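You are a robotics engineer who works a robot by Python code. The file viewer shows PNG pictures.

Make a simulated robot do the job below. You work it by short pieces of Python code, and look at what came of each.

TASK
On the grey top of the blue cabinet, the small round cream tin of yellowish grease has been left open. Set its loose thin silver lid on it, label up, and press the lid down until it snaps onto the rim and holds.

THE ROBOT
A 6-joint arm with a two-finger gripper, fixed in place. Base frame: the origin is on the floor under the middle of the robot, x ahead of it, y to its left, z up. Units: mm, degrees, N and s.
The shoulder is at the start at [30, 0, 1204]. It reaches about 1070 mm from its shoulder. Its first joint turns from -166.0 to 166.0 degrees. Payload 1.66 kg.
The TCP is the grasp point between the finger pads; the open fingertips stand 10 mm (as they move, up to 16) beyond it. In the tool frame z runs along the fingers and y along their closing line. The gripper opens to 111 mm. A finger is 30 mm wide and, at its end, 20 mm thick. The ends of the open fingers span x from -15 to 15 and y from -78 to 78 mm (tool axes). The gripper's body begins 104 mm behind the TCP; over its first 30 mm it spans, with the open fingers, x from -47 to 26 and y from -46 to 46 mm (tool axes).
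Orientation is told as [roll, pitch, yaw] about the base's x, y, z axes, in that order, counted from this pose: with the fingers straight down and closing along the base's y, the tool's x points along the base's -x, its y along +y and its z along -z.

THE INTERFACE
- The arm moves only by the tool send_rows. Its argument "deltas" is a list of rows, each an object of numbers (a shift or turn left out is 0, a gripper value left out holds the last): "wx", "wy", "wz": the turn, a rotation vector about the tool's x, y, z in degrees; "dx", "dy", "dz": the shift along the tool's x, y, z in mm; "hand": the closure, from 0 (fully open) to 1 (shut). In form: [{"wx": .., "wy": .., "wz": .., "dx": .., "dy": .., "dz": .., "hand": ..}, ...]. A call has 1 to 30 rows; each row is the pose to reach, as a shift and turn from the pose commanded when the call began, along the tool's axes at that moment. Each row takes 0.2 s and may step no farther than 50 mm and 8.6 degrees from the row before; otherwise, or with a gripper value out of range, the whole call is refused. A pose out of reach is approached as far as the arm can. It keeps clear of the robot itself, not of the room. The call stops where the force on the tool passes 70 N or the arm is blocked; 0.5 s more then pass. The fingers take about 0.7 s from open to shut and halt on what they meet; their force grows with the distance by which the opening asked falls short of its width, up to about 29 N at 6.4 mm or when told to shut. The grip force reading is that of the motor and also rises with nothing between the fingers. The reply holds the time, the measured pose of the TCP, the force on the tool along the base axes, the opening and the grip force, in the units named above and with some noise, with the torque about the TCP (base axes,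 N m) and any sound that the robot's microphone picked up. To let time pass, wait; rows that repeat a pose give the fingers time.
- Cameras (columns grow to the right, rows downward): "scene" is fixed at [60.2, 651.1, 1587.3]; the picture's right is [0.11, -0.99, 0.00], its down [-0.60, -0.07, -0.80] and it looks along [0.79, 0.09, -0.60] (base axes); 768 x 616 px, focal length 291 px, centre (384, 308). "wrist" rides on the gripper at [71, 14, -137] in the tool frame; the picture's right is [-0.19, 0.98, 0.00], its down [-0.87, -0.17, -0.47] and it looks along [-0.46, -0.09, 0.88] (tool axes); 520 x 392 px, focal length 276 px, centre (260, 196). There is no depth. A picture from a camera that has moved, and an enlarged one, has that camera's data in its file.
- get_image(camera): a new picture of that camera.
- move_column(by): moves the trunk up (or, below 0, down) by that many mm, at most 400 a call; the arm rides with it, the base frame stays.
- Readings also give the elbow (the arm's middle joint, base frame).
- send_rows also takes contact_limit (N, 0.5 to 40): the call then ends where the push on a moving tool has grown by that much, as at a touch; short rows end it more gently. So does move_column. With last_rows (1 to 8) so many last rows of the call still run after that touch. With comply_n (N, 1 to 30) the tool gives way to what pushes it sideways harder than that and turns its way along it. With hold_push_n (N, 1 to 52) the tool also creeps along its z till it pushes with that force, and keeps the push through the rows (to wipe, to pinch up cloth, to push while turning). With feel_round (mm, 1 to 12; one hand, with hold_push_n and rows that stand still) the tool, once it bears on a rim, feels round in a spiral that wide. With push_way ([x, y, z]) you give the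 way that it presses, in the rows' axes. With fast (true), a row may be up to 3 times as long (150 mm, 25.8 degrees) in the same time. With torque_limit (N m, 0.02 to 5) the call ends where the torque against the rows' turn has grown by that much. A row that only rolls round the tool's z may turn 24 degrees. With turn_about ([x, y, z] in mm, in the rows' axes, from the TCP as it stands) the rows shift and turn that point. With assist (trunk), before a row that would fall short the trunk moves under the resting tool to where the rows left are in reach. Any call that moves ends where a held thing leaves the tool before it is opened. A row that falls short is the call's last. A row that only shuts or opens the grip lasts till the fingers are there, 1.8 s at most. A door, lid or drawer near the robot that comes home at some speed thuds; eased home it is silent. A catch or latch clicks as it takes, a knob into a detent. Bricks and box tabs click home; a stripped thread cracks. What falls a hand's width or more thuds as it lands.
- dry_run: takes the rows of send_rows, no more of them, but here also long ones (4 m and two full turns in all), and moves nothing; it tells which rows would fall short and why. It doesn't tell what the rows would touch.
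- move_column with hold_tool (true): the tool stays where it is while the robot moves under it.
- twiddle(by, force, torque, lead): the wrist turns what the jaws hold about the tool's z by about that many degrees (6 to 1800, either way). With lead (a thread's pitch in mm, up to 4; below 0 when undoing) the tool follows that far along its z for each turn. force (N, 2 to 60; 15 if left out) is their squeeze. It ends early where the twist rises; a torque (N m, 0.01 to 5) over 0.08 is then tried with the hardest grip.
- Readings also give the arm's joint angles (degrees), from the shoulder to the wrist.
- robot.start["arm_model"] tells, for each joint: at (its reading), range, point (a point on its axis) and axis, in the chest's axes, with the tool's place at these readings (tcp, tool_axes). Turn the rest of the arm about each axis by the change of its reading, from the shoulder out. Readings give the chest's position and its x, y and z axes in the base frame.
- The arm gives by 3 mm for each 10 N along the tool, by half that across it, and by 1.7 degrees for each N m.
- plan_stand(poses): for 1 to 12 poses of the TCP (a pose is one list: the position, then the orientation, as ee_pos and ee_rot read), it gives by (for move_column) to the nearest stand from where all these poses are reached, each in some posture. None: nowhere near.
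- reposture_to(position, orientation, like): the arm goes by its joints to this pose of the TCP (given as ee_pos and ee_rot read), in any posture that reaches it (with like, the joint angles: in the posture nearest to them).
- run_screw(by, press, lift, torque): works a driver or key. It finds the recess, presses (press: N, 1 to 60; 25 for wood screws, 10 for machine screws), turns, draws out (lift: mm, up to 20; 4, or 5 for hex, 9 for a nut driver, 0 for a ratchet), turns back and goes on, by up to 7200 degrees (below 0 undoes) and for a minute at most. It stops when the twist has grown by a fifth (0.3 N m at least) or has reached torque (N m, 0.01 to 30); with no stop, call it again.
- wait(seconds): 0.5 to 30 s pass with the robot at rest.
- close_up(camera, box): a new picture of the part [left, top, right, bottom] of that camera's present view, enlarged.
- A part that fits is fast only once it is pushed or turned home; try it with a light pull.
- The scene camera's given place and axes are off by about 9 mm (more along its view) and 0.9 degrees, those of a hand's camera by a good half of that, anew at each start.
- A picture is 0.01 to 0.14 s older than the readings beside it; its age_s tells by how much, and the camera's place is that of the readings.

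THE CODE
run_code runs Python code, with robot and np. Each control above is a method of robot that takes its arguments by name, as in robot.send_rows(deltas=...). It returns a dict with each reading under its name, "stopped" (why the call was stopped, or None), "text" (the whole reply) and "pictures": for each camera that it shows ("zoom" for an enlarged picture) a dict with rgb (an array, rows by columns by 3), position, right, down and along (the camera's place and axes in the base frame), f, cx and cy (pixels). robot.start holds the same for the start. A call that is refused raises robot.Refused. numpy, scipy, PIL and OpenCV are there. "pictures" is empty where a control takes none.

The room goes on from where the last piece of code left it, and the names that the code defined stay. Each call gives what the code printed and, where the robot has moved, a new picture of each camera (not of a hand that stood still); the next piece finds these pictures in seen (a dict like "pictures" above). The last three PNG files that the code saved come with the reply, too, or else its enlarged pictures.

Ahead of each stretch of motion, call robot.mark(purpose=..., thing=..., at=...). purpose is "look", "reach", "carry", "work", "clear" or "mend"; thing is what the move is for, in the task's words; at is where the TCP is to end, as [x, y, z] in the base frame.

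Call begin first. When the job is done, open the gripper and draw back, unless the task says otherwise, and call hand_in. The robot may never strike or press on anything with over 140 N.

Request:
begin()

```text
The code runs in /workdir/runs/start0.
time: 0.0
ee_pos: [450.6, 205.3, 1207.7]
ee_rot: [-0.1, 0.0, 0.0]
ft_force: [0.4, 0.2, 0.1]
moment: [-0.04, 0.0, -0.04]
grip_width: 110.7
grip_force: 0.0
joint angles: [-26.0, 6.7, 0.0, 110.0, 0.0, 90.0, 26.0]
elbow: [70.2, 17.4, 1577.6]
trunk travel left (down, up): [-201.0, 389.0]
chest position: [-0.7, -0.3, 1203.9]
chest axes: [[1.0, 0.0004, 0.0], [-0.0004, 1.0, 0.0], [0.0, 0.0, 1.0]]
at 0 s; pictures: scene, wrist
```

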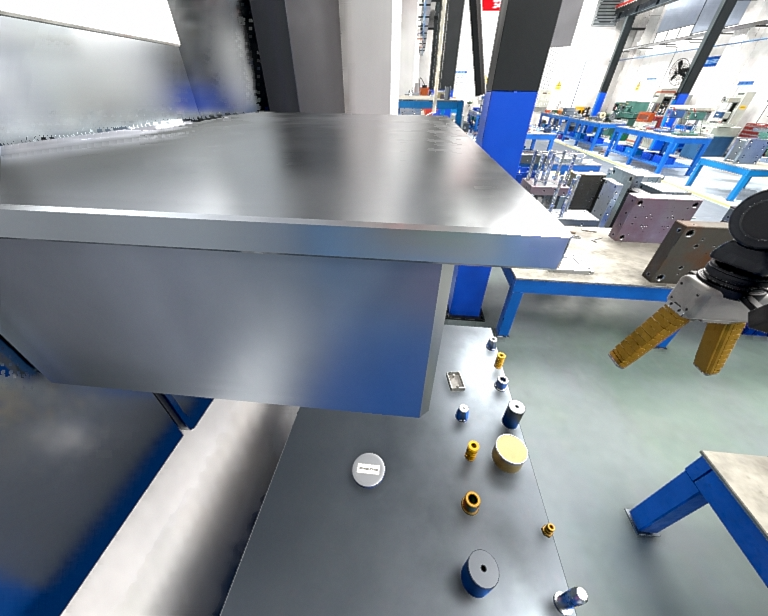

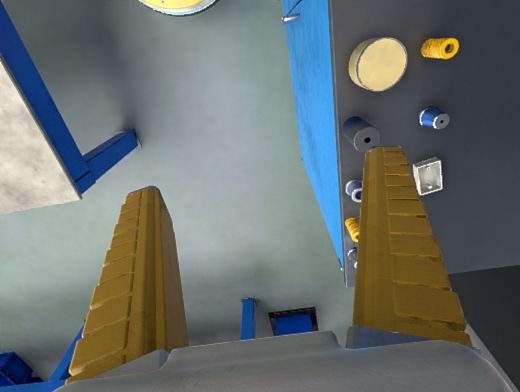

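```python
from PIL import Image
import json
S=robot.start
for k,v in S.items():
    if k not in('pictures','text'): print(k,v)
for c,p in S['pictures'].items():
    print(c,{k:v for k,v in p.items() if k!='rgb'})
z1=robot.close_up(camera='scene',box=[335,440,405,500])
z2=robot.close_up(camera='scene',box=[475,420,545,485])
z3=robot.close_up(camera='wrist',box=[335,25,425,105])
for z in (z1,z2,z3):
    print({k:(v if k!='rgb' else v.shape) for k,v in z['pictures']['zoom'].items()})
```

```text
stopped None
time 0.0
ee_pos [450.6, 205.3, 1207.7]
ee_rot [-0.1, 0.0, 0.0]
ft_force [0.4, 0.2, 0.1]
moment [-0.04, 0.0, -0.04]
grip_width 110.7
grip_force 0.0
joint angles [-26.0, 6.7, 0.0, 110.0, 0.0, 90.0, 26.0]
elbow [70.2, 17.4, 1577.6]
trunk travel left (down, up) [-201.0, 389.0]
chest position [-0.7, -0.3, 1203.9]
chest axes [[1.0, 0.0004, 0.0], [-0.0004, 1.0, 0.0], [0.0, 0.0, 1.0]]
arm_model {'at': [-26.02, 6.75, 0.0, 110.04, 0.0, 90.0, 26.0], 'range': [[-164.0, 164.0], [-52.0, 84.0], [0.0, 0.0], [28.0, 167.0], [-164.0, 164.0], [-115.0, 115.0], [-172.0, 172.0]], 'point': [[30.0, 0.0, -167.5], [30.0, 0.0, 0.0], [41.9, 5.8, 111.5], [69.5, 19.3, 371.8], [361.3, 161.7, 253.4], [451.2, 205.6, 253.4], [451.2, 205.6, 188.4]], 'axis': [[0.0, 0.0, -1.0], [0.0, 0.0, 0.0], [0.0, 0.0, 0.0], [0.0, 0.0, 0.0], [0.8986, 0.4387, 0.0], [-0.4387, 0.8986, 0.0], [0.0001, 0.0, -1.0]], 'slides': [False, False, False, False, False, False, False], 'tcp': [451.2, 205.6, 3.5], 'tool_axes': [[-1.0, -0.0004, -0.0001], [-0.0004, 1.0, 0.0], [0.0001, 0.0, -1.0]]}
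scene {'position': array([  60.2,  651.1, 1587.3]), 'right': array([ 0.1106, -0.9939,  0.    ]), 'down': array([-0.5979, -0.0665, -0.7988]), 'along': array([ 0.7939,  0.0884, -0.6016]), 'f': 291.1, 'cx': 384.0, 'cy': 308.0, 'age_s': 0.102}
wrist {'position': array([ 379.9,  220.6, 1344.3]), 'right': array([ 0.1897,  0.9819, -0.001 ]), 'down': array([ 0.8652, -0.1667,  0.4728]), 'along': array([ 0.4641, -0.0906, -0.8811]), 'f': 276.4, 'cx': 260.0, 'cy': 196.0, 'age_s': 0.115}
{'position': array([  60.2,  651.1, 1587.3]), 'right': array([ 0.1106, -0.9939,  0.    ]), 'down': array([-0.5979, -0.0665, -0.7988]), 'along': array([ 0.7939,  0.0884, -0.6016]), 'f': 2988.4, 'cx': 527.7, 'cy': -1355.2, 'age_s': 0.102, 'rgb': (616, 768, 3)}
{'position': array([  60.2,  651.1, 1587.3]), 'right': array([ 0.1106, -0.9939,  0.    ]), 'down': array([-0.5979, -0.0665, -0.7988]), 'along': array([ 0.7939,  0.0884, -0.6016]), 'f': 2758.5, 'cx': -810.1, 'cy': -1061.4, 'age_s': 0.102, 'rgb': (616, 768, 3)}
{'position': array([ 379.9,  220.6, 1344.3]), 'right': array([ 0.1897,  0.9819, -0.001 ]), 'down': array([ 0.8652, -0.1667,  0.4728]), 'along': array([ 0.4641, -0.0906, -0.8811]), 'f': 1354.6, 'cx': -328.0, 'cy': 837.9, 'age_s': 0.115, 'rgb': (392, 520, 3)}
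at 0 s; pictures: 002_zoom.png, 003_zoom.png, 004_zoom.png
```

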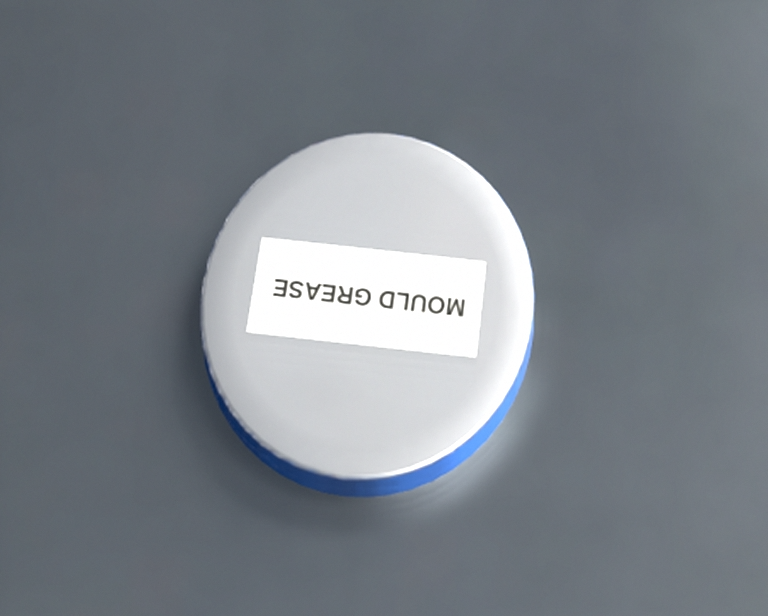

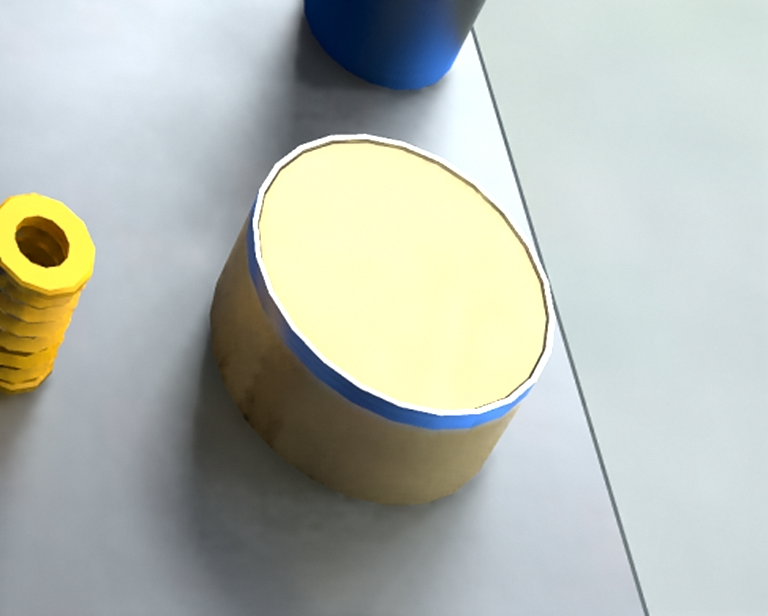

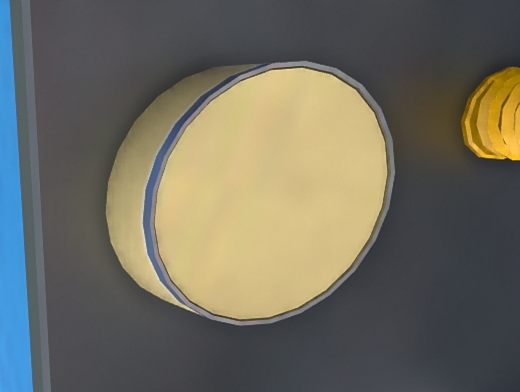

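```python
import cv2
from scipy.spatial.transform import Rotation as Rot
from scipy.optimize import least_squares
np.set_printoptions(precision=2,suppress=True)
def ray(p,u,v):
    d=np.array(p['along'])+np.array(p['right'])*(u-p['cx'])/p['f']+np.array(p['down'])*(v-p['cy'])/p['f']
    return np.array(p['position']),d/np.linalg.norm(d)
def tri(*rs):
    A=np.zeros((3,3));b=np.zeros(3)
    for o,d in rs:
        M=np.eye(3)-np.outer(d,d);A+=M;b+=M@o
    x=np.linalg.solve(A,b)
    return x,[np.linalg.norm(np.cross(x-o,d)) for o,d in rs]
def onz(p,u,v,z):
    o,d=ray(p,u,v);return o+d*(z-o[2])/d[2]
def proj(p,X):
    X=np.array(X)-np.array(p['position'])
    a=X@np.array(p['along'])
    return np.stack([p['cx']+p['f']*(X@np.array(p['right']))/a,p['cy']+p['f']*(X@np.array(p['down']))/a],-1)
Z1,Z2,Z3=[z['pictures']['zoom'] for z in (z1,z2,z3)]
SC=S['pictures']['scene'];W0=S['pictures']['wrist']
print('tin top',tri(ray(Z2,403,275),ray(Z3,272,193)))
print('dark cyl top',tri(ray(SC,517,406),ray(W0,367,140)))
print('yellow spring top',tri(ray(Z2,42,242),ray(W0,451,47)))
print('blue top',tri(ray(SC,464,408),ray(W0,442,121)))
print('tray',tri(ray(SC,456,381),ray(W0,428,177)))
Image.fromarray(SC['rgb']).resize((1536,1232),Image.LANCZOS).save('sc.png')
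Image.fromarray(W0['rgb']).resize((1560,1176),Image.LANCZOS).save('w.png')
```

```text
tin top (array([436.12, 388.85, 909.59]), [np.float64(3.1176222818715615), np.float64(3.117622281871522)])
dark cyl top (array([536.89, 358.96, 934.24]), [np.float64(5.118022719429469), np.float64(5.118022719429707)])
yellow spring top (array([431.29, 478.4 , 915.42]), [np.float64(3.219532842589963), np.float64(3.2195328425899983)])
blue top (array([539.87, 487.4 , 900.92]), [np.float64(4.586459197931019), np.float64(4.5864591979309)])
tray (array([657.02, 493.99, 866.8 ]), [np.float64(5.047896812293974), np.float64(5.047896812293649)])
at 0 s; pictures: sc.png, w.png
```

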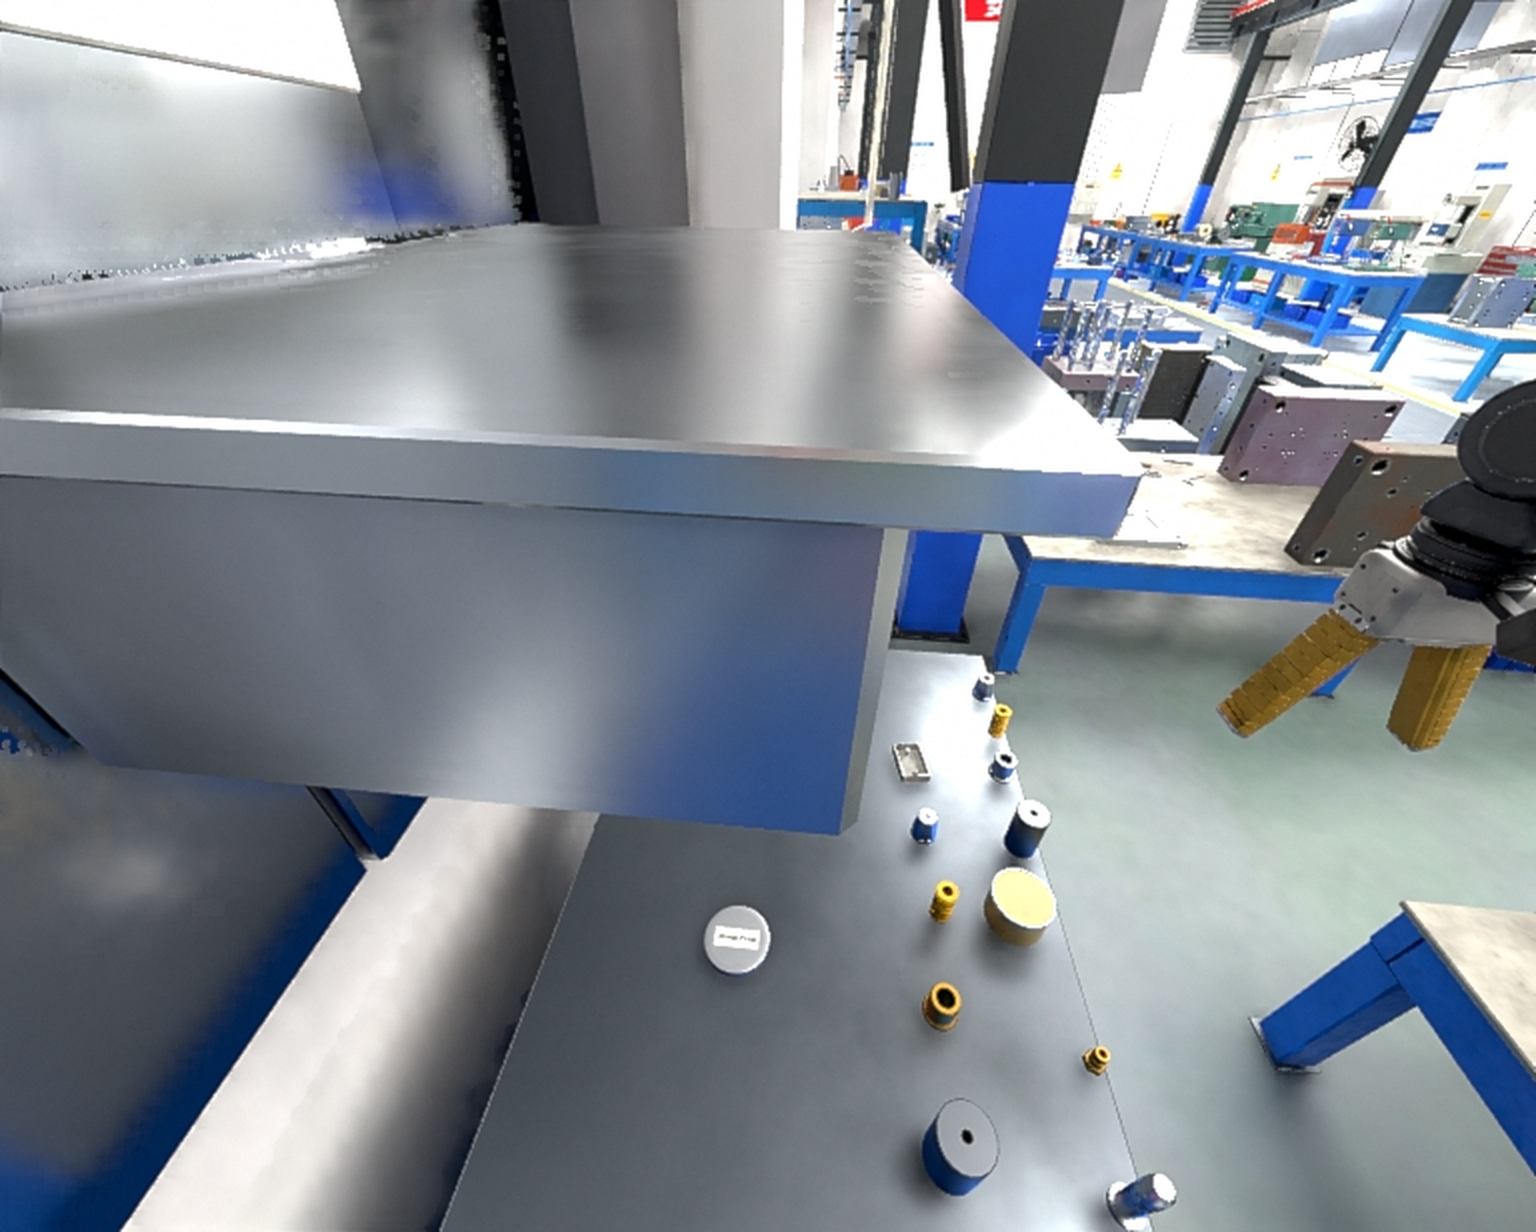

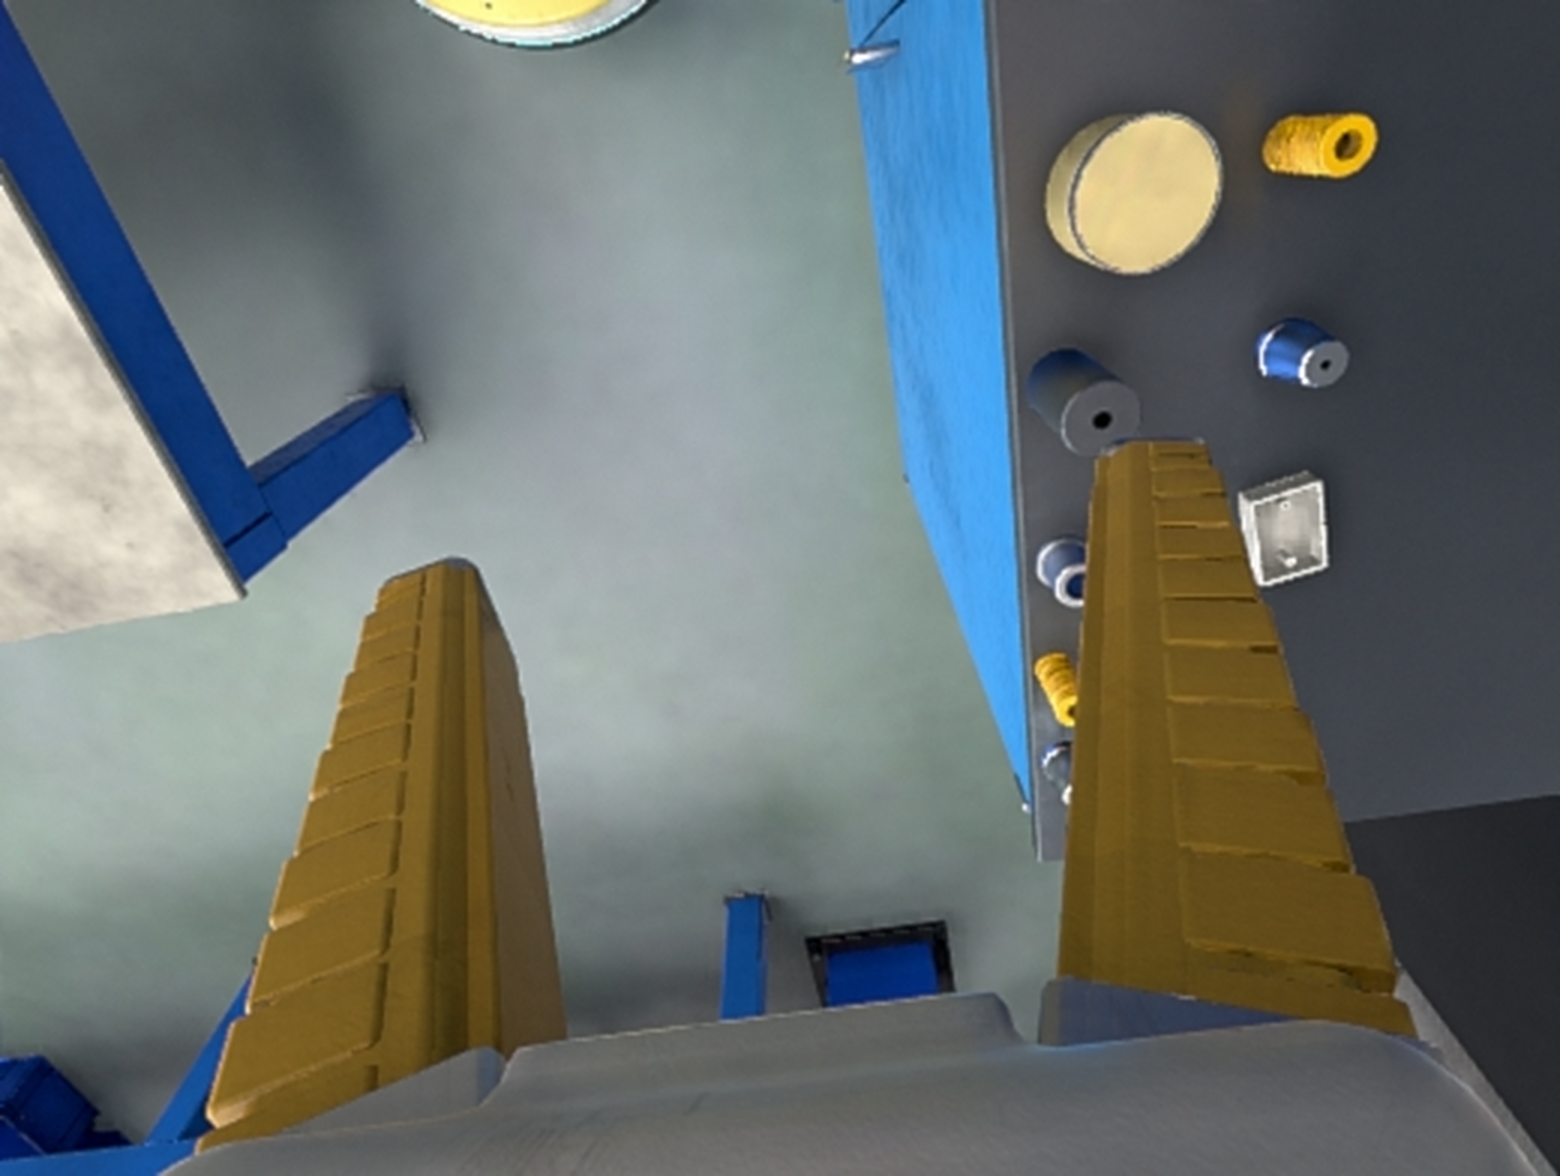

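```python
for z in (860,870,880):
    print(z,'lid',onz(Z1,368,305,z),'w',np.linalg.norm(onz(Z1,201,305,z)-onz(Z1,534,305,z)))
    print(' back edge',onz(SC,300,408,z),onz(SC,221,615,z),' front edge',onz(SC,491,328,z),onz(SC,576,612,z))
    print(' wrist front',onz(W0,330,0,z),onz(W0,346,286,z),'far',onz(W0,450,274,z),onz(W0,519,265,z))
print('floor?',onz(W0,467,324,0),onz(W0,519,387,0))
print('pillar base',tri(ray(SC,484,321),ray(W0,269,313)),tri(ray(SC,446,319),ray(W0,315,307)))
print('cab corner',tri(ray(SC,491,328),ray(W0,346,286)))
a=robot.close_up(camera='wrist',box=[400,250,520,392])
b=robot.close_up(camera='scene',box=[0,300,330,616])
c=robot.close_up(camera='scene',box=[0,0,400,320])
```

```text
860 lid [377.33 723.85 860.  ] w 77.52886100372456
 back edge [522.31 943.64 860.  ] [111.28 940.6  860.  ]  front edge [939.27 339.24 860.  ] [183.01 328.64 860.  ]
 wrist front [339.54 330.58 860.  ] [915.72 327.54 860.  ] far [922.64 568.33 860.  ] [923.68 720.03 860.  ]
870 lid [372.97 722.85 870.  ] w 76.46287913924327
 back edge [515.95 939.62 870.  ] [110.58 936.62 870.  ]  front edge [927.18 343.52 870.  ] [181.32 333.07 870.  ]
 wrist front [340.37 328.31 870.  ] [904.66 325.33 870.  ] far [911.43 561.15 870.  ] [912.45 709.72 870.  ]
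880 lid [368.61 721.85 880.  ] w 75.39689727476197
 back edge [509.6 935.6 880. ] [109.87 932.64 880.  ]  front edge [915.1  347.81 880.  ] [179.64 337.5  880.  ]
 wrist front [341.21 326.04 880.  ] [893.59 323.12 880.  ] far [900.22 553.97 880.  ] [901.23 699.4  880.  ]
floor? [2421.69 1371.57    0.  ] [3381.01 1949.74    0.  ]
pillar base (array([2348.87,  -80.72, -241.25]), [np.float64(13.544111771830341), np.float64(13.544111771829888)]) (array([2242.57,  304.03, -159.66]), [np.float64(9.684558544904126), np.float64(9.684558544904561)])
cab corner (array([947.26, 333.6 , 842.65]), [np.float64(8.32359722747115), np.float64(8.323597227471074)])
at 0 s; pictures: 005_zoom.png, 006_zoom.png, 007_zoom.png
```

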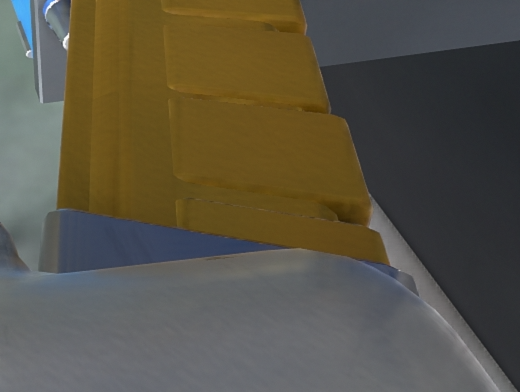

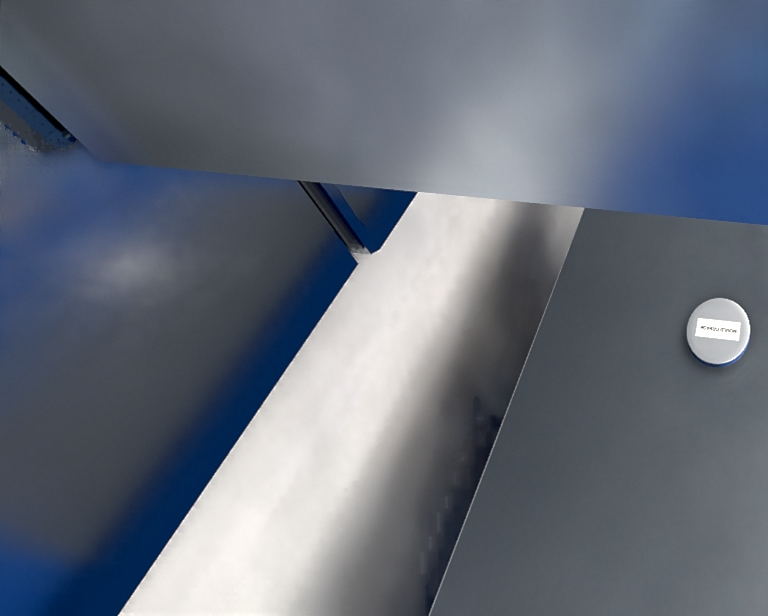

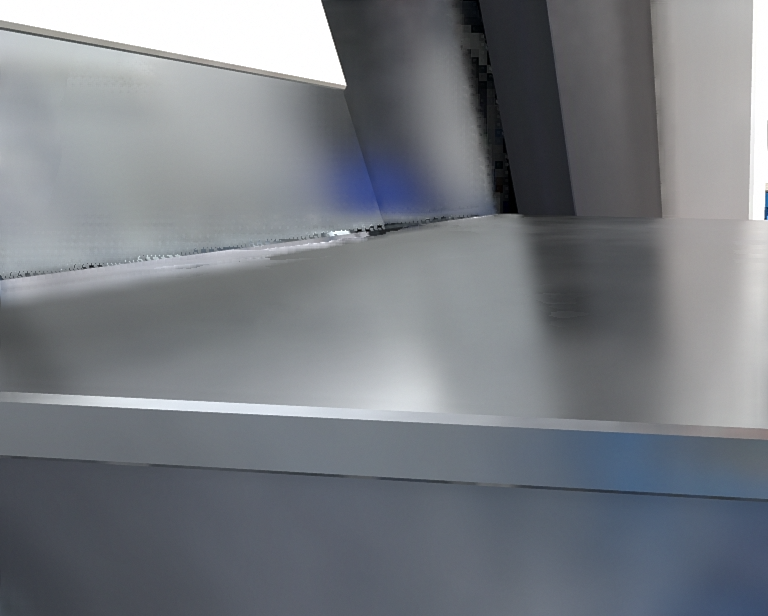

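```python
B=b['pictures']['zoom']
print('wall shade',onz(B,520,230,865),onz(B,310,615,865))
for yw in (960,1040,1140):
    o,d=ray(B,100,161); P=o+d*(yw-o[1])/d[1]
    o,d=ray(SC,420,416); Q=o+d*(P[0]-o[0])/d[0]
    print(yw,P,Q)
for p in (0,-4,-8,-12):
    for dl in (0,15):
        L=[375+dl*.43,722+dl*.9]
        r=robot.plan_stand(poses=[L+[878,0,p,64],L+[925,0,p,64],[436,389,915,0,p,40],[436,389,1000,0,0,40]])
        print(p,dl,r['text'])
```

```text
wall shade [ 478.67 1021.83  865.  ] [  98.57 1044.09  865.  ]
960 [ 191.76  960.   1381.03] [ 191.76  637.81 1385.62]
1040 [ 225.83 1040.   1327.61] [ 225.83  634.36 1333.39]
1140 [ 268.42 1140.   1260.84] [ 268.42  630.06 1268.1 ]
0 0 by: None
0 15 by: None
-4 0 by: None
-4 15 by: None
-8 0 by: 0.0
-8 15 by: None
-12 0 by: 0.0
-12 15 by: 0.0
at 0 s; pictures: scene, wrist
```

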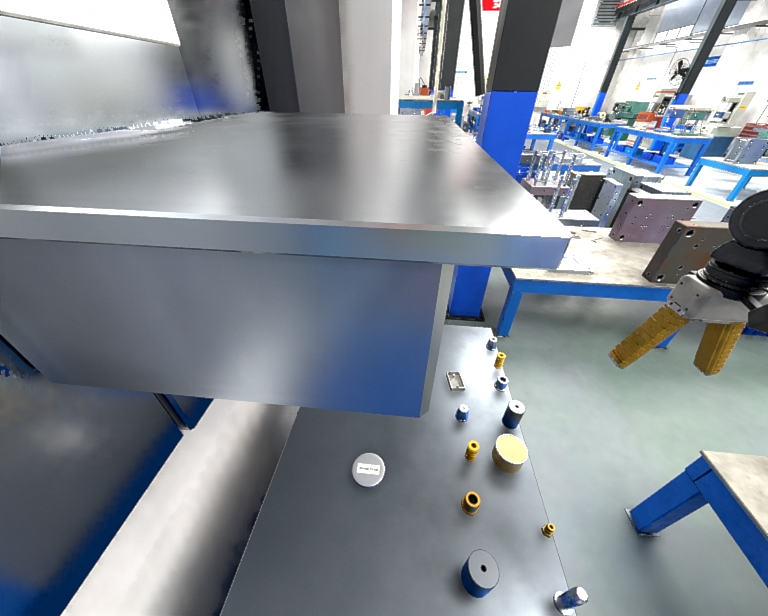

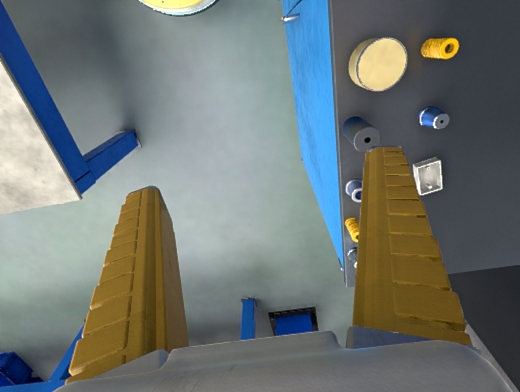

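```python
from scipy.interpolate import CubicSpline, PchipInterpolator
R0=np.diag([-1.,1,-1])
def Rm(rpy): return Rot.from_euler('xyz',rpy,degrees=True).as_matrix()@R0
def rpy(R): return Rot.from_matrix(R@R0).as_euler('xyz',degrees=True)
cmdP=np.array([450.6,205.3,1207.6]);cmdR=Rm([0,0,0])
def row(P,R,hand=None):
    d=cmdR.T@(np.array(P)-cmdP);w=Rot.from_matrix(cmdR.T@R).as_rotvec(degrees=True)
    r=dict(dx=float(d[0]),dy=float(d[1]),dz=float(d[2]),wx=float(w[0]),wy=float(w[1]),wz=float(w[2]))
    if hand is not None:r['hand']=float(hand)
    return r
def path(wps,n,hand=None):
    pts=np.array([list(cmdP)+list(rpy(cmdR))]+[list(w) for w in wps],float)
    seg=np.linalg.norm(np.diff(pts[:,:3],axis=0),axis=1)+2*np.linalg.norm(np.diff(pts[:,3:],axis=0),axis=1)
    s=np.r_[0,np.cumsum(seg)];s/=s[-1]
    f=PchipInterpolator(s,pts)
    rows=[]
    for i in range(1,n+1):
        t=i/n;u=.5-.5*np.cos(np.pi*t);u=.75*u+.25*t
        q=f(u)
        h=None if hand is None else hand[0]+(hand[1]-hand[0])*t
        rows.append(row(q[:3],Rm(q[3:]),h))
    return rows,pts[-1]
def go(wps,n,hand=None,**kw):
    global cmdP,cmdR
    rows,e=path(wps,n,hand)
    r=robot.send_rows(deltas=rows,**kw)
    if r['stopped'] is None: cmdP=e[:3].copy();cmdR=Rm(e[3:])
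    else: cmdP=np.array(r['ee_pos']);cmdR=Rm(r['ee_rot'])
    print(r['text'])
    return r
for p in (0,-2,-4,-6,-8):
    rows,e=path([[430,380,1040,0,0,40],[375,722,925,0,p,64],[375,722,878,0,p,64]],20)
    print(p,robot.dry_run(deltas=rows)['text'])
```

```text
0 every row is in reach
-2 every row is in reach
-4 every row is in reach
-6 every row is in reach
-8 every row is in reach
at 0 s; pictures: scene, wrist
```

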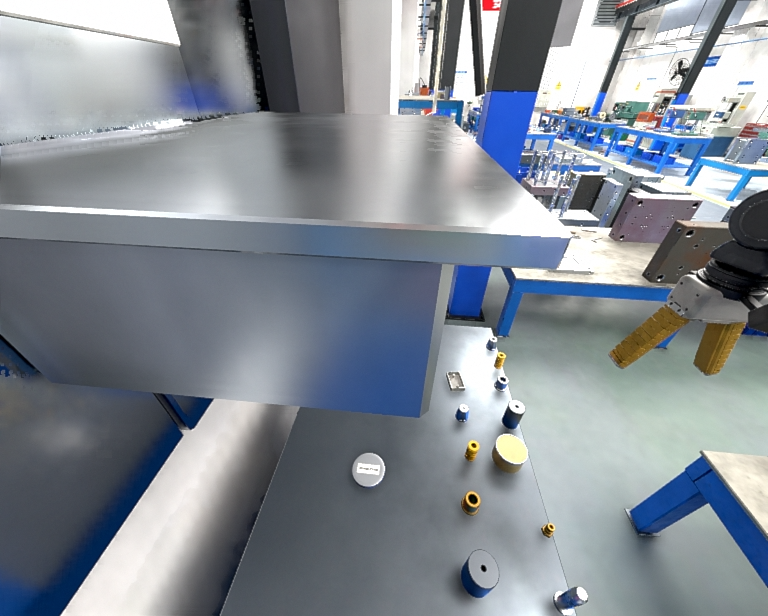

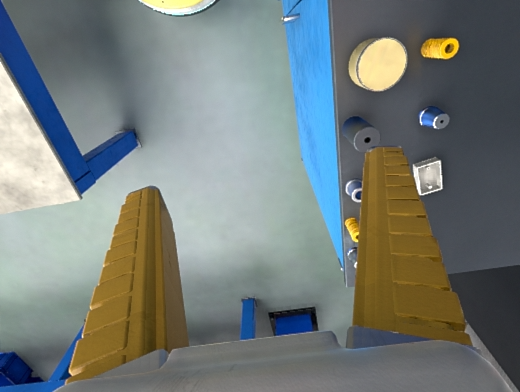

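```python
for p in (0,-3,-5):
  for dl in (5,10,20,30):
    L=[375+dl*.43,722+dl*.9]
    rows,e=path([[430,380,1040,0,0,40],L+[925,0,p,64],L+[878,0,p,64]],20)
    print(p,dl,robot.dry_run(deltas=rows)['text'][:200])
robot.mark(purpose='reach',thing='loose silver lid',at=[375,722,880])
r1=go([[432,400,1015,0,0,42]],12)
```

```text
0 5 would fall short: row 20 (row 20: joint 2 at its end (1 is at the shoulder); short by 16.0 mm and 0.0 degrees; the last pose is in reach with the trunk moved by -50.0 mm; with assist the robot looks f
0 10 would fall short: row 19, 20 (row 19: joint 2 at its end (1 is at the shoulder); short by 20.0 mm and 0.0 degrees; the last pose is in reach with the trunk moved by -50.0 mm; with assist the robot loo
0 20 would fall short: row 17, 18, 19, 20 (row 17: joint 2 at its end (1 is at the shoulder); short by 9.0 mm and 0.0 degrees; no clear posture reaches the last pose from here; it does with the tool turned
0 30 would fall short: row 16, 17, 18, 19, 20 (row 16: joint 2 at its end (1 is at the shoulder); short by 7.0 mm and 0.0 degrees; no clear posture reaches the last pose from here; it does with the tool tu
-3 5 every row is in reach
-3 10 every row is in reach
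-3 20 would fall short: row 19, 20 (row 19: joint 2 at its end (1 is at the shoulder); short by 9.0 mm and 0.0 degrees; the last pose is in reach with the trunk moved by -50.0 mm; with assist the robot look
-3 30 would fall short: row 17, 18, 19, 20 (row 17: joint 2 at its end (1 is at the shoulder); short by 5.0 mm and 0.0 degrees; the last pose is in reach with the trunk moved by -100.0 mm; with assist the r
-5 5 every row is in reach
-5 10 every row is in reach
-5 20 every row is in reach
-5 30 would fall short: row 19, 20 (row 19: joint 2 at its end (1 is at the shoulder); short by 12.0 mm and 0.0 degrees; the last pose is in reach with the trunk moved by -50.0 mm; with assist the robot loo
time: 2.9
ee_pos: [432.0, 400.3, 1014.9]
ee_rot: [-0.1, 0.1, 41.9]
ft_force: [-0.8, -0.3, 0.4]
moment: [0.02, 0.01, 0.02]
grip_width: 110.7
grip_force: 0.0
joint angles: [-44.9, 36.0, 0.0, 134.2, -0.1, 90.0, 3.1]
elbow: [185.3, 156.2, 1507.2]
joints allow a turn about the tool's z of: [170.0, -170.0]
trunk travel left (down, up): [-201.0, 389.0]
chest position: [-0.7, -0.6, 1203.9]
chest axes: [[1.0, 0.0, 0.0], [0.0, 1.0, 0.0003], [0.0, -0.0003, 1.0]]
at 3 s; pictures: scene, wrist
```

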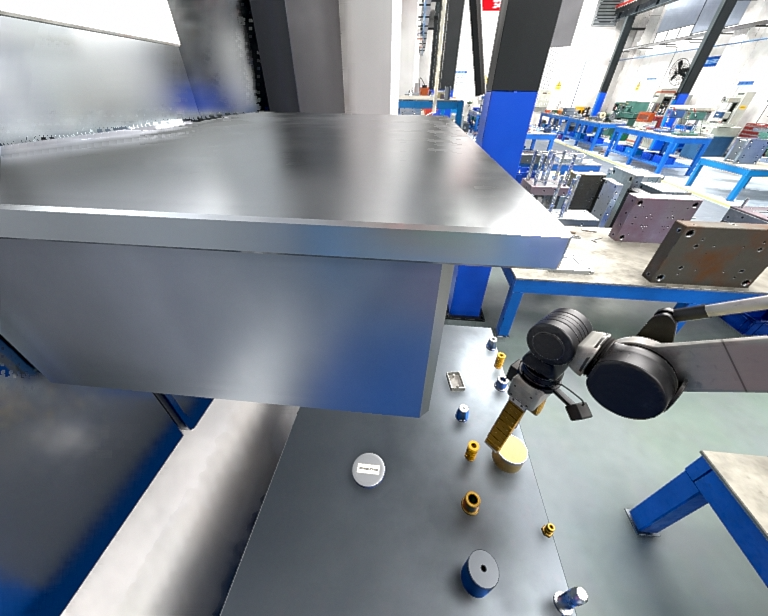

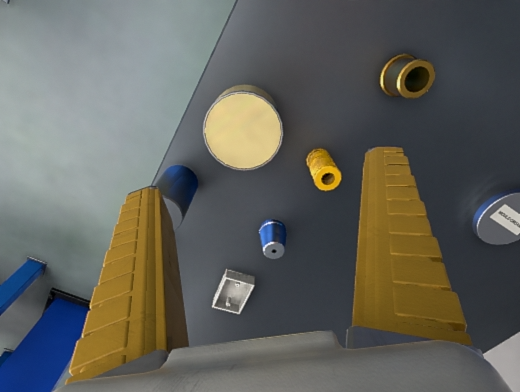

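```python
W1=seen['wrist'];SC1=seen['scene']
def zoom(cam,box): return robot.close_up(camera=cam,box=box)['pictures']['zoom']
T1=zoom('wrist',[183,80,303,175])
L1=zoom('wrist',[430,180,520,255])
A1=zoom('scene',[470,280,768,470])
print('tin',tri(ray(W1,243,130),ray(Z3,272,193)))
print('spring',tri(ray(W1,328,178),ray(W0,451,47)))
print('blue',tri(ray(W1,274,250),ray(W0,442,121)))
print('tray',tri(ray(W1,232,295),ray(W0,428,177)))
```

```text
tin (array([431.68, 383.8 , 916.84]), [np.float64(0.921584793803141), np.float64(0.9215847938032596)])
spring (array([427.05, 469.34, 926.8 ]), [np.float64(0.22996585418891857), np.float64(0.22996585418892004)])
blue (array([532.37, 479.37, 909.58]), [np.float64(0.01905095491129785), np.float64(0.019050954911024518)])
tray (array([640.85, 481.19, 886.74]), [np.float64(1.3429293764398555), np.float64(1.3429293764397412)])
at 3 s; pictures: 037_zoom.png, 038_zoom.png, 039_zoom.png
```

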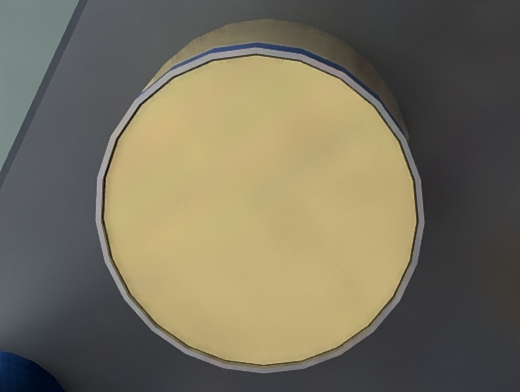

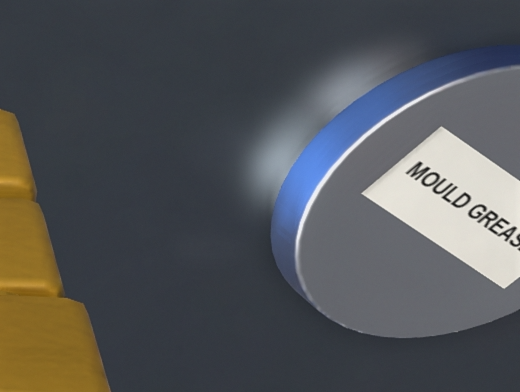

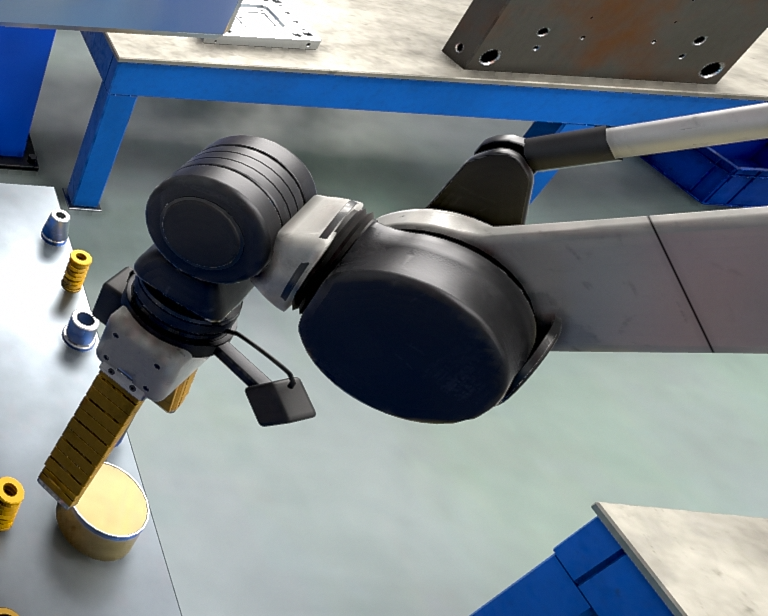

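```python
n=np.array([-np.sin(np.radians(44.9)),np.cos(np.radians(44.9)),0])
for nm,uv in (('bracket',(500,136)),('wrist',(240,140))):
    o,d=ray(A1,*uv);t=(np.array([30,0,0])-o)@n/(d@n);P=o+t*d;print(nm,P,np.hypot(P[0]-30,P[1]),np.hypot(402,400))
# bundle adjustment
def corr(p,e):
    C=np.stack([p['right'],p['down'],p['along']],1)
    U,_,Vt=np.linalg.svd(C);C=U@Vt
    C2=C@Rot.from_rotvec(np.radians(e[3:6])).as_matrix()
    return dict(position=np.array(p['position'])+C@e[:3],right=C2[:,0],down=C2[:,1],along=C2[:,2],f=p['f'],cx=p['cx'],cy=p['cy'])
PTS={'tin':[('s',Z2,403,275),('w0',Z3,272,193),('w1',T1,260,203)],
'spring':[('s',Z2,42,242),('w0',W0,451.3,47.5),('w1',W1,328.3,178.5)],
'blue':[('s',SC,464,408),('w0',W0,442,121.5),('w1',W1,274.5,250.5)],
'dark':[('s',SC,517.3,406.5),('w0',W0,367.3,140)],
'lab1':[('s',Z1,477,358),('w1',L1,441,126)],
'lab2':[('s',Z1,487,261),('w1',L1,361,193)],
'lab3':[('s',Z1,262,237),('w1',L1,505,289)],
}
def ba(PTS,views):
    names=list(PTS)
    X0=[tri(*[ray(p,u,v) for _,p,u,v in PTS[k]])[0] for k in names]
    nv=len(views)
    def cam(x,vn,p):
        if vn=='s': return corr(p,x[:6])
        i=views.index(vn);return corr(p,x[6:12]+x[12+6*i:18+6*i])
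    def f(x):
        r=[x[:3]/[5,5,8],x[3:6]/.55,x[6:9]/[3,3,4],x[9:12]/.3]
        for i in range(nv): r+=[x[12+6*i:15+6*i]/.4,x[15+6*i:18+6*i]/.08]
        for j,k in enumerate(names):
            X=x[12+6*nv+3*j:15+6*nv+3*j]
            for vn,p,u,v in PTS[k]:
                r.append((proj(cam(x,vn,p),X)-[u,v])/(0.4*p['f']/280))
        return np.concatenate(r)
    s=least_squares(f,np.r_[np.zeros(12+6*nv),np.concatenate(X0)])
    sd=np.sqrt(np.diag(np.linalg.inv(s.jac.T@s.jac)))
    print('cost',s.cost,'scene',s.x[:6],'wrist',s.x[6:12])
    for j,k in enumerate(names): print(k,s.x[12+6*nv+3*j:15+6*nv+3*j],sd[12+6*nv+3*j:15+6*nv+3*j])
    return s.x
x=ba(PTS,['w0','w1'])
```

```text
bracket [ 376.9   345.69 1375.28] 489.73075779804884 567.1014018674261
wrist [ 446.74  415.29 1314.08] 588.3297481888025 567.1014018674261
cost 8.631498985503546 scene [ 3.68  0.19  5.96 -0.31  0.64  0.22] wrist [-0.66  1.42  0.21  0.03  0.14 -0.18]
tin [432.11 383.89 915.86] [2.51 2.11 5.18]
spring [428.72 472.3  922.86] [2.55 2.73 5.2 ]
blue [533.81 480.88 909.4 ] [3.33 2.91 5.23]
dark [529.76 354.29 942.44] [3.26 2.35 5.37]
lab1 [361.15 686.44 877.76] [2.58 4.25 5.33]
lab2 [381.69 686.34 877.73] [2.64 4.28 5.36]
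lab3 [381.68 738.21 877.42] [2.8  4.76 5.44]
at 3 s; pictures: none, as the robot has not moved
```

```python
wps=[[408,520,975,0,0,42],[385,635,928,0,0,42],[372,708,915,0,0,42]]
rows,e=path(wps,14,(0,0.16));print(robot.dry_run(deltas=rows)['text'])
r2=go(wps,14,(0,0.16))
```

```text
every row is in reach
time: 6.2
ee_pos: [372.1, 709.4, 914.4]
ee_rot: [0.0, 0.2, 41.9]
ft_force: [-0.5, -0.4, -0.4]
moment: [0.02, -0.04, 0.01]
grip_width: 93.5
grip_force: 0.5
joint angles: [-64.2, 77.2, 0.0, 110.7, 0.1, 90.2, 22.3]
elbow: [189.8, 328.6, 1286.2]
joints allow a turn about the tool's z of: [150.0, -190.0]
trunk travel left (down, up): [-201.0, 389.0]
chest position: [-0.6, -0.1, 1203.9]
chest axes: [[1.0, 0.0, -0.0001], [0.0, 1.0, -0.0002], [0.0001, 0.0002, 1.0]]
at 6 s; pictures: scene, wrist
```

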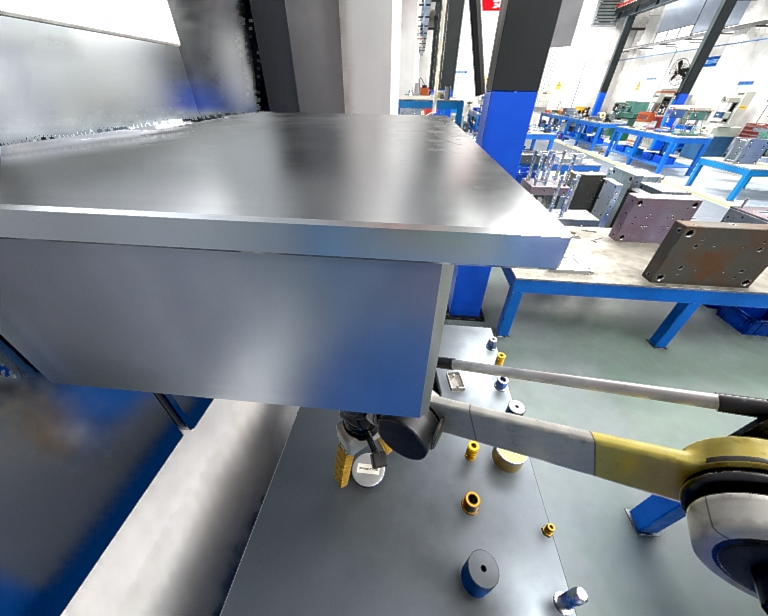

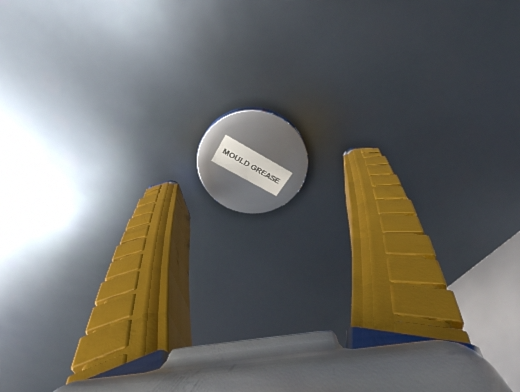

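```python
W2=seen['wrist'];SC2=seen['scene']
L2=zoom('wrist',[170,100,335,224])
F2=zoom('wrist',[130,80,400,283])
A2=zoom('scene',[320,415,420,500])
print({k:v for k,v in L2.items() if k!='rgb'});print({k:v for k,v in W2.items() if k!='rgb'})
```

```text
{'position': array([ 309.1,  673.5, 1052.7]), 'right': array([-0.51,  0.86, -0.  ]), 'down': array([0.76, 0.45, 0.47]), 'along': array([ 0.4 ,  0.24, -0.88]), 'f': 871.2, 'cx': 283.6, 'cy': 303.2, 'age_s': 0.088}
{'position': array([ 309.1,  673.5, 1052.7]), 'right': array([-0.51,  0.86, -0.  ]), 'down': array([0.76, 0.45, 0.47]), 'along': array([ 0.4 ,  0.24, -0.88]), 'f': 276.4, 'cx': 260.0, 'cy': 196.0, 'age_s': 0.088}
at 6 s; pictures: 043_zoom.png, 044_zoom.png, 045_zoom.png
```

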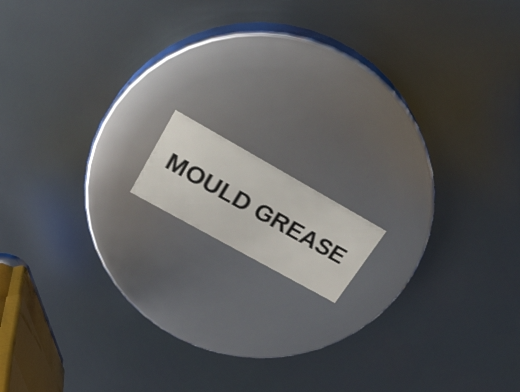

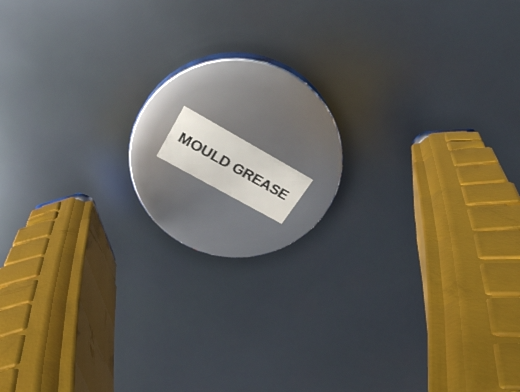

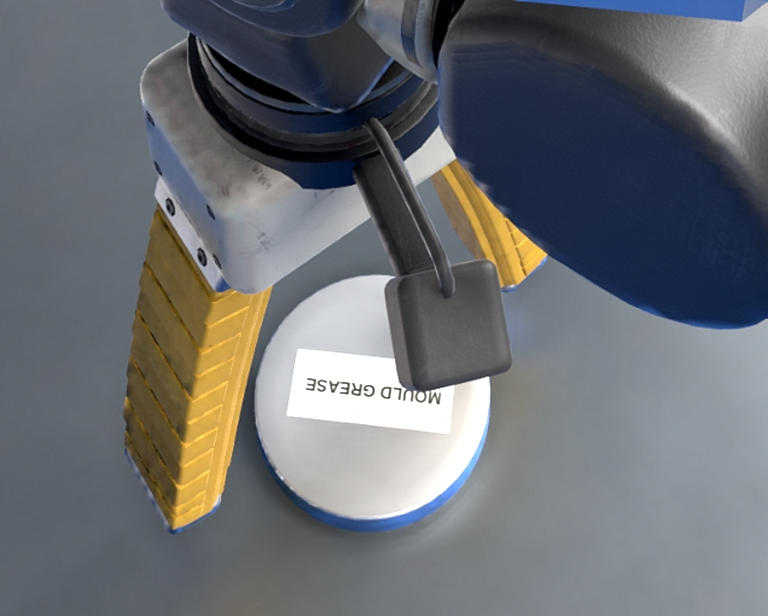

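```python
PTS['lab1'].append(('w2',L2,175,110));PTS['lab2'].append(('w2',L2,130,191));PTS['lab3'].append(('w2',L2,335,303))
PTS['lab4']=[('s',Z1,246,332),('w2',L2,386.5,231)]
views=['w0','w1','w2']
x=ba(PTS,views)
def cam(vn,p):
    if vn=='s': return corr(p,x[:6])
    i=views.index(vn);return corr(p,x[6:12]+x[12+6*i:18+6*i])
def circ(P):
    P=np.array(P);A=np.c_[2*P[:,:2],np.ones(len(P))];s=np.linalg.lstsq(A,(P[:,:2]**2).sum(1),rcond=None)[0]
    r=np.sqrt(s[2]+s[0]**2+s[1]**2);return s[:2],r,np.std(np.linalg.norm(P[:,:2]-s[:2],axis=1))
for z in (875,878,881):
    print(z,circ([onz(cam('w2',L2),u,v,z) for u,v in [(85,195),(435,195),(260,358),(255,31),(370,326),(130,305),(140,69)]]),
      circ([onz(cam('s',Z1),u,v,z) for u,v in [(201,310),(534,300),(375,132),(365,479)]]))
# thickness: top & bottom edge points
for vn,p,t,bt in (('s',Z1,(365,479),(365,497)),('w1',L1,(340,150),(313,133)),('w2',L2,(255,31),(255,23))):
    c=cam(vn,p)
    for h in (7,9,11,13):
        print(vn,h,np.linalg.norm(onz(c,*t,878)[:2]-[371.4,712.3]).round(1),np.linalg.norm(onz(c,*bt,878-h)[:2]-[371.4,712.3]).round(1))
for nm,p in (('L1',L1),('L2',L2)): Image.fromarray(p['rgb']).resize((1560,1176),Image.BICUBIC).save(nm+'.png')
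```

```text
cost 10.756924945214074 scene [ 6.98  2.31 13.59 -0.36  0.9   0.08] wrist [-0.24  0.99 -2.73  0.07 -0.   -0.19]
tin [429.67 382.15 922.42] [2.07 1.84 3.98]
spring [426.25 468.88 929.88] [1.99 2.08 3.8 ]
blue [529.78 477.33 916.16] [2.38 2.16 3.96]
dark [526.14 352.62 948.48] [2.6 2.  4.4]
lab1 [360.47 678.81 884.9 ] [1.87 1.79 3.87]
lab2 [380.52 678.77 884.75] [1.89 1.81 3.85]
lab3 [380.7  729.54 884.48] [1.96 1.94 4.06]
lab4 [360.87 729.98 883.16] [2.43 2.38 6.09]
875 (array([373.67, 705.73]), np.float64(38.866620814220674), np.float64(0.31138491570554166)) (array([374.29, 705.08]), np.float64(37.23142012449882), np.float64(0.07160177366627447))
878 (array([372.59, 705.19]), np.float64(38.220863757728), np.float64(0.3062113502554871)) (array([372.99, 704.82]), np.float64(37.072374205623944), np.float64(0.07129590378950555))
881 (array([371.52, 704.65]), np.float64(37.5751067012217), np.float64(0.3010377848054509)) (array([371.69, 704.57]), np.float64(36.91332828676564), np.float64(0.07099003391275695))
s 7 37.1 37.9
s 9 37.1 37.1
s 11 37.1 36.4
s 13 37.1 35.6
w1 7 39.5 40.7
w1 9 39.5 38.6
w1 11 39.5 36.5
w1 13 39.5 34.3
w2 7 41.2 41.5
w2 9 41.2 41.2
w2 11 41.2 40.8
w2 13 41.2 40.5
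at 6 s; pictures: L1.png, L2.png
```

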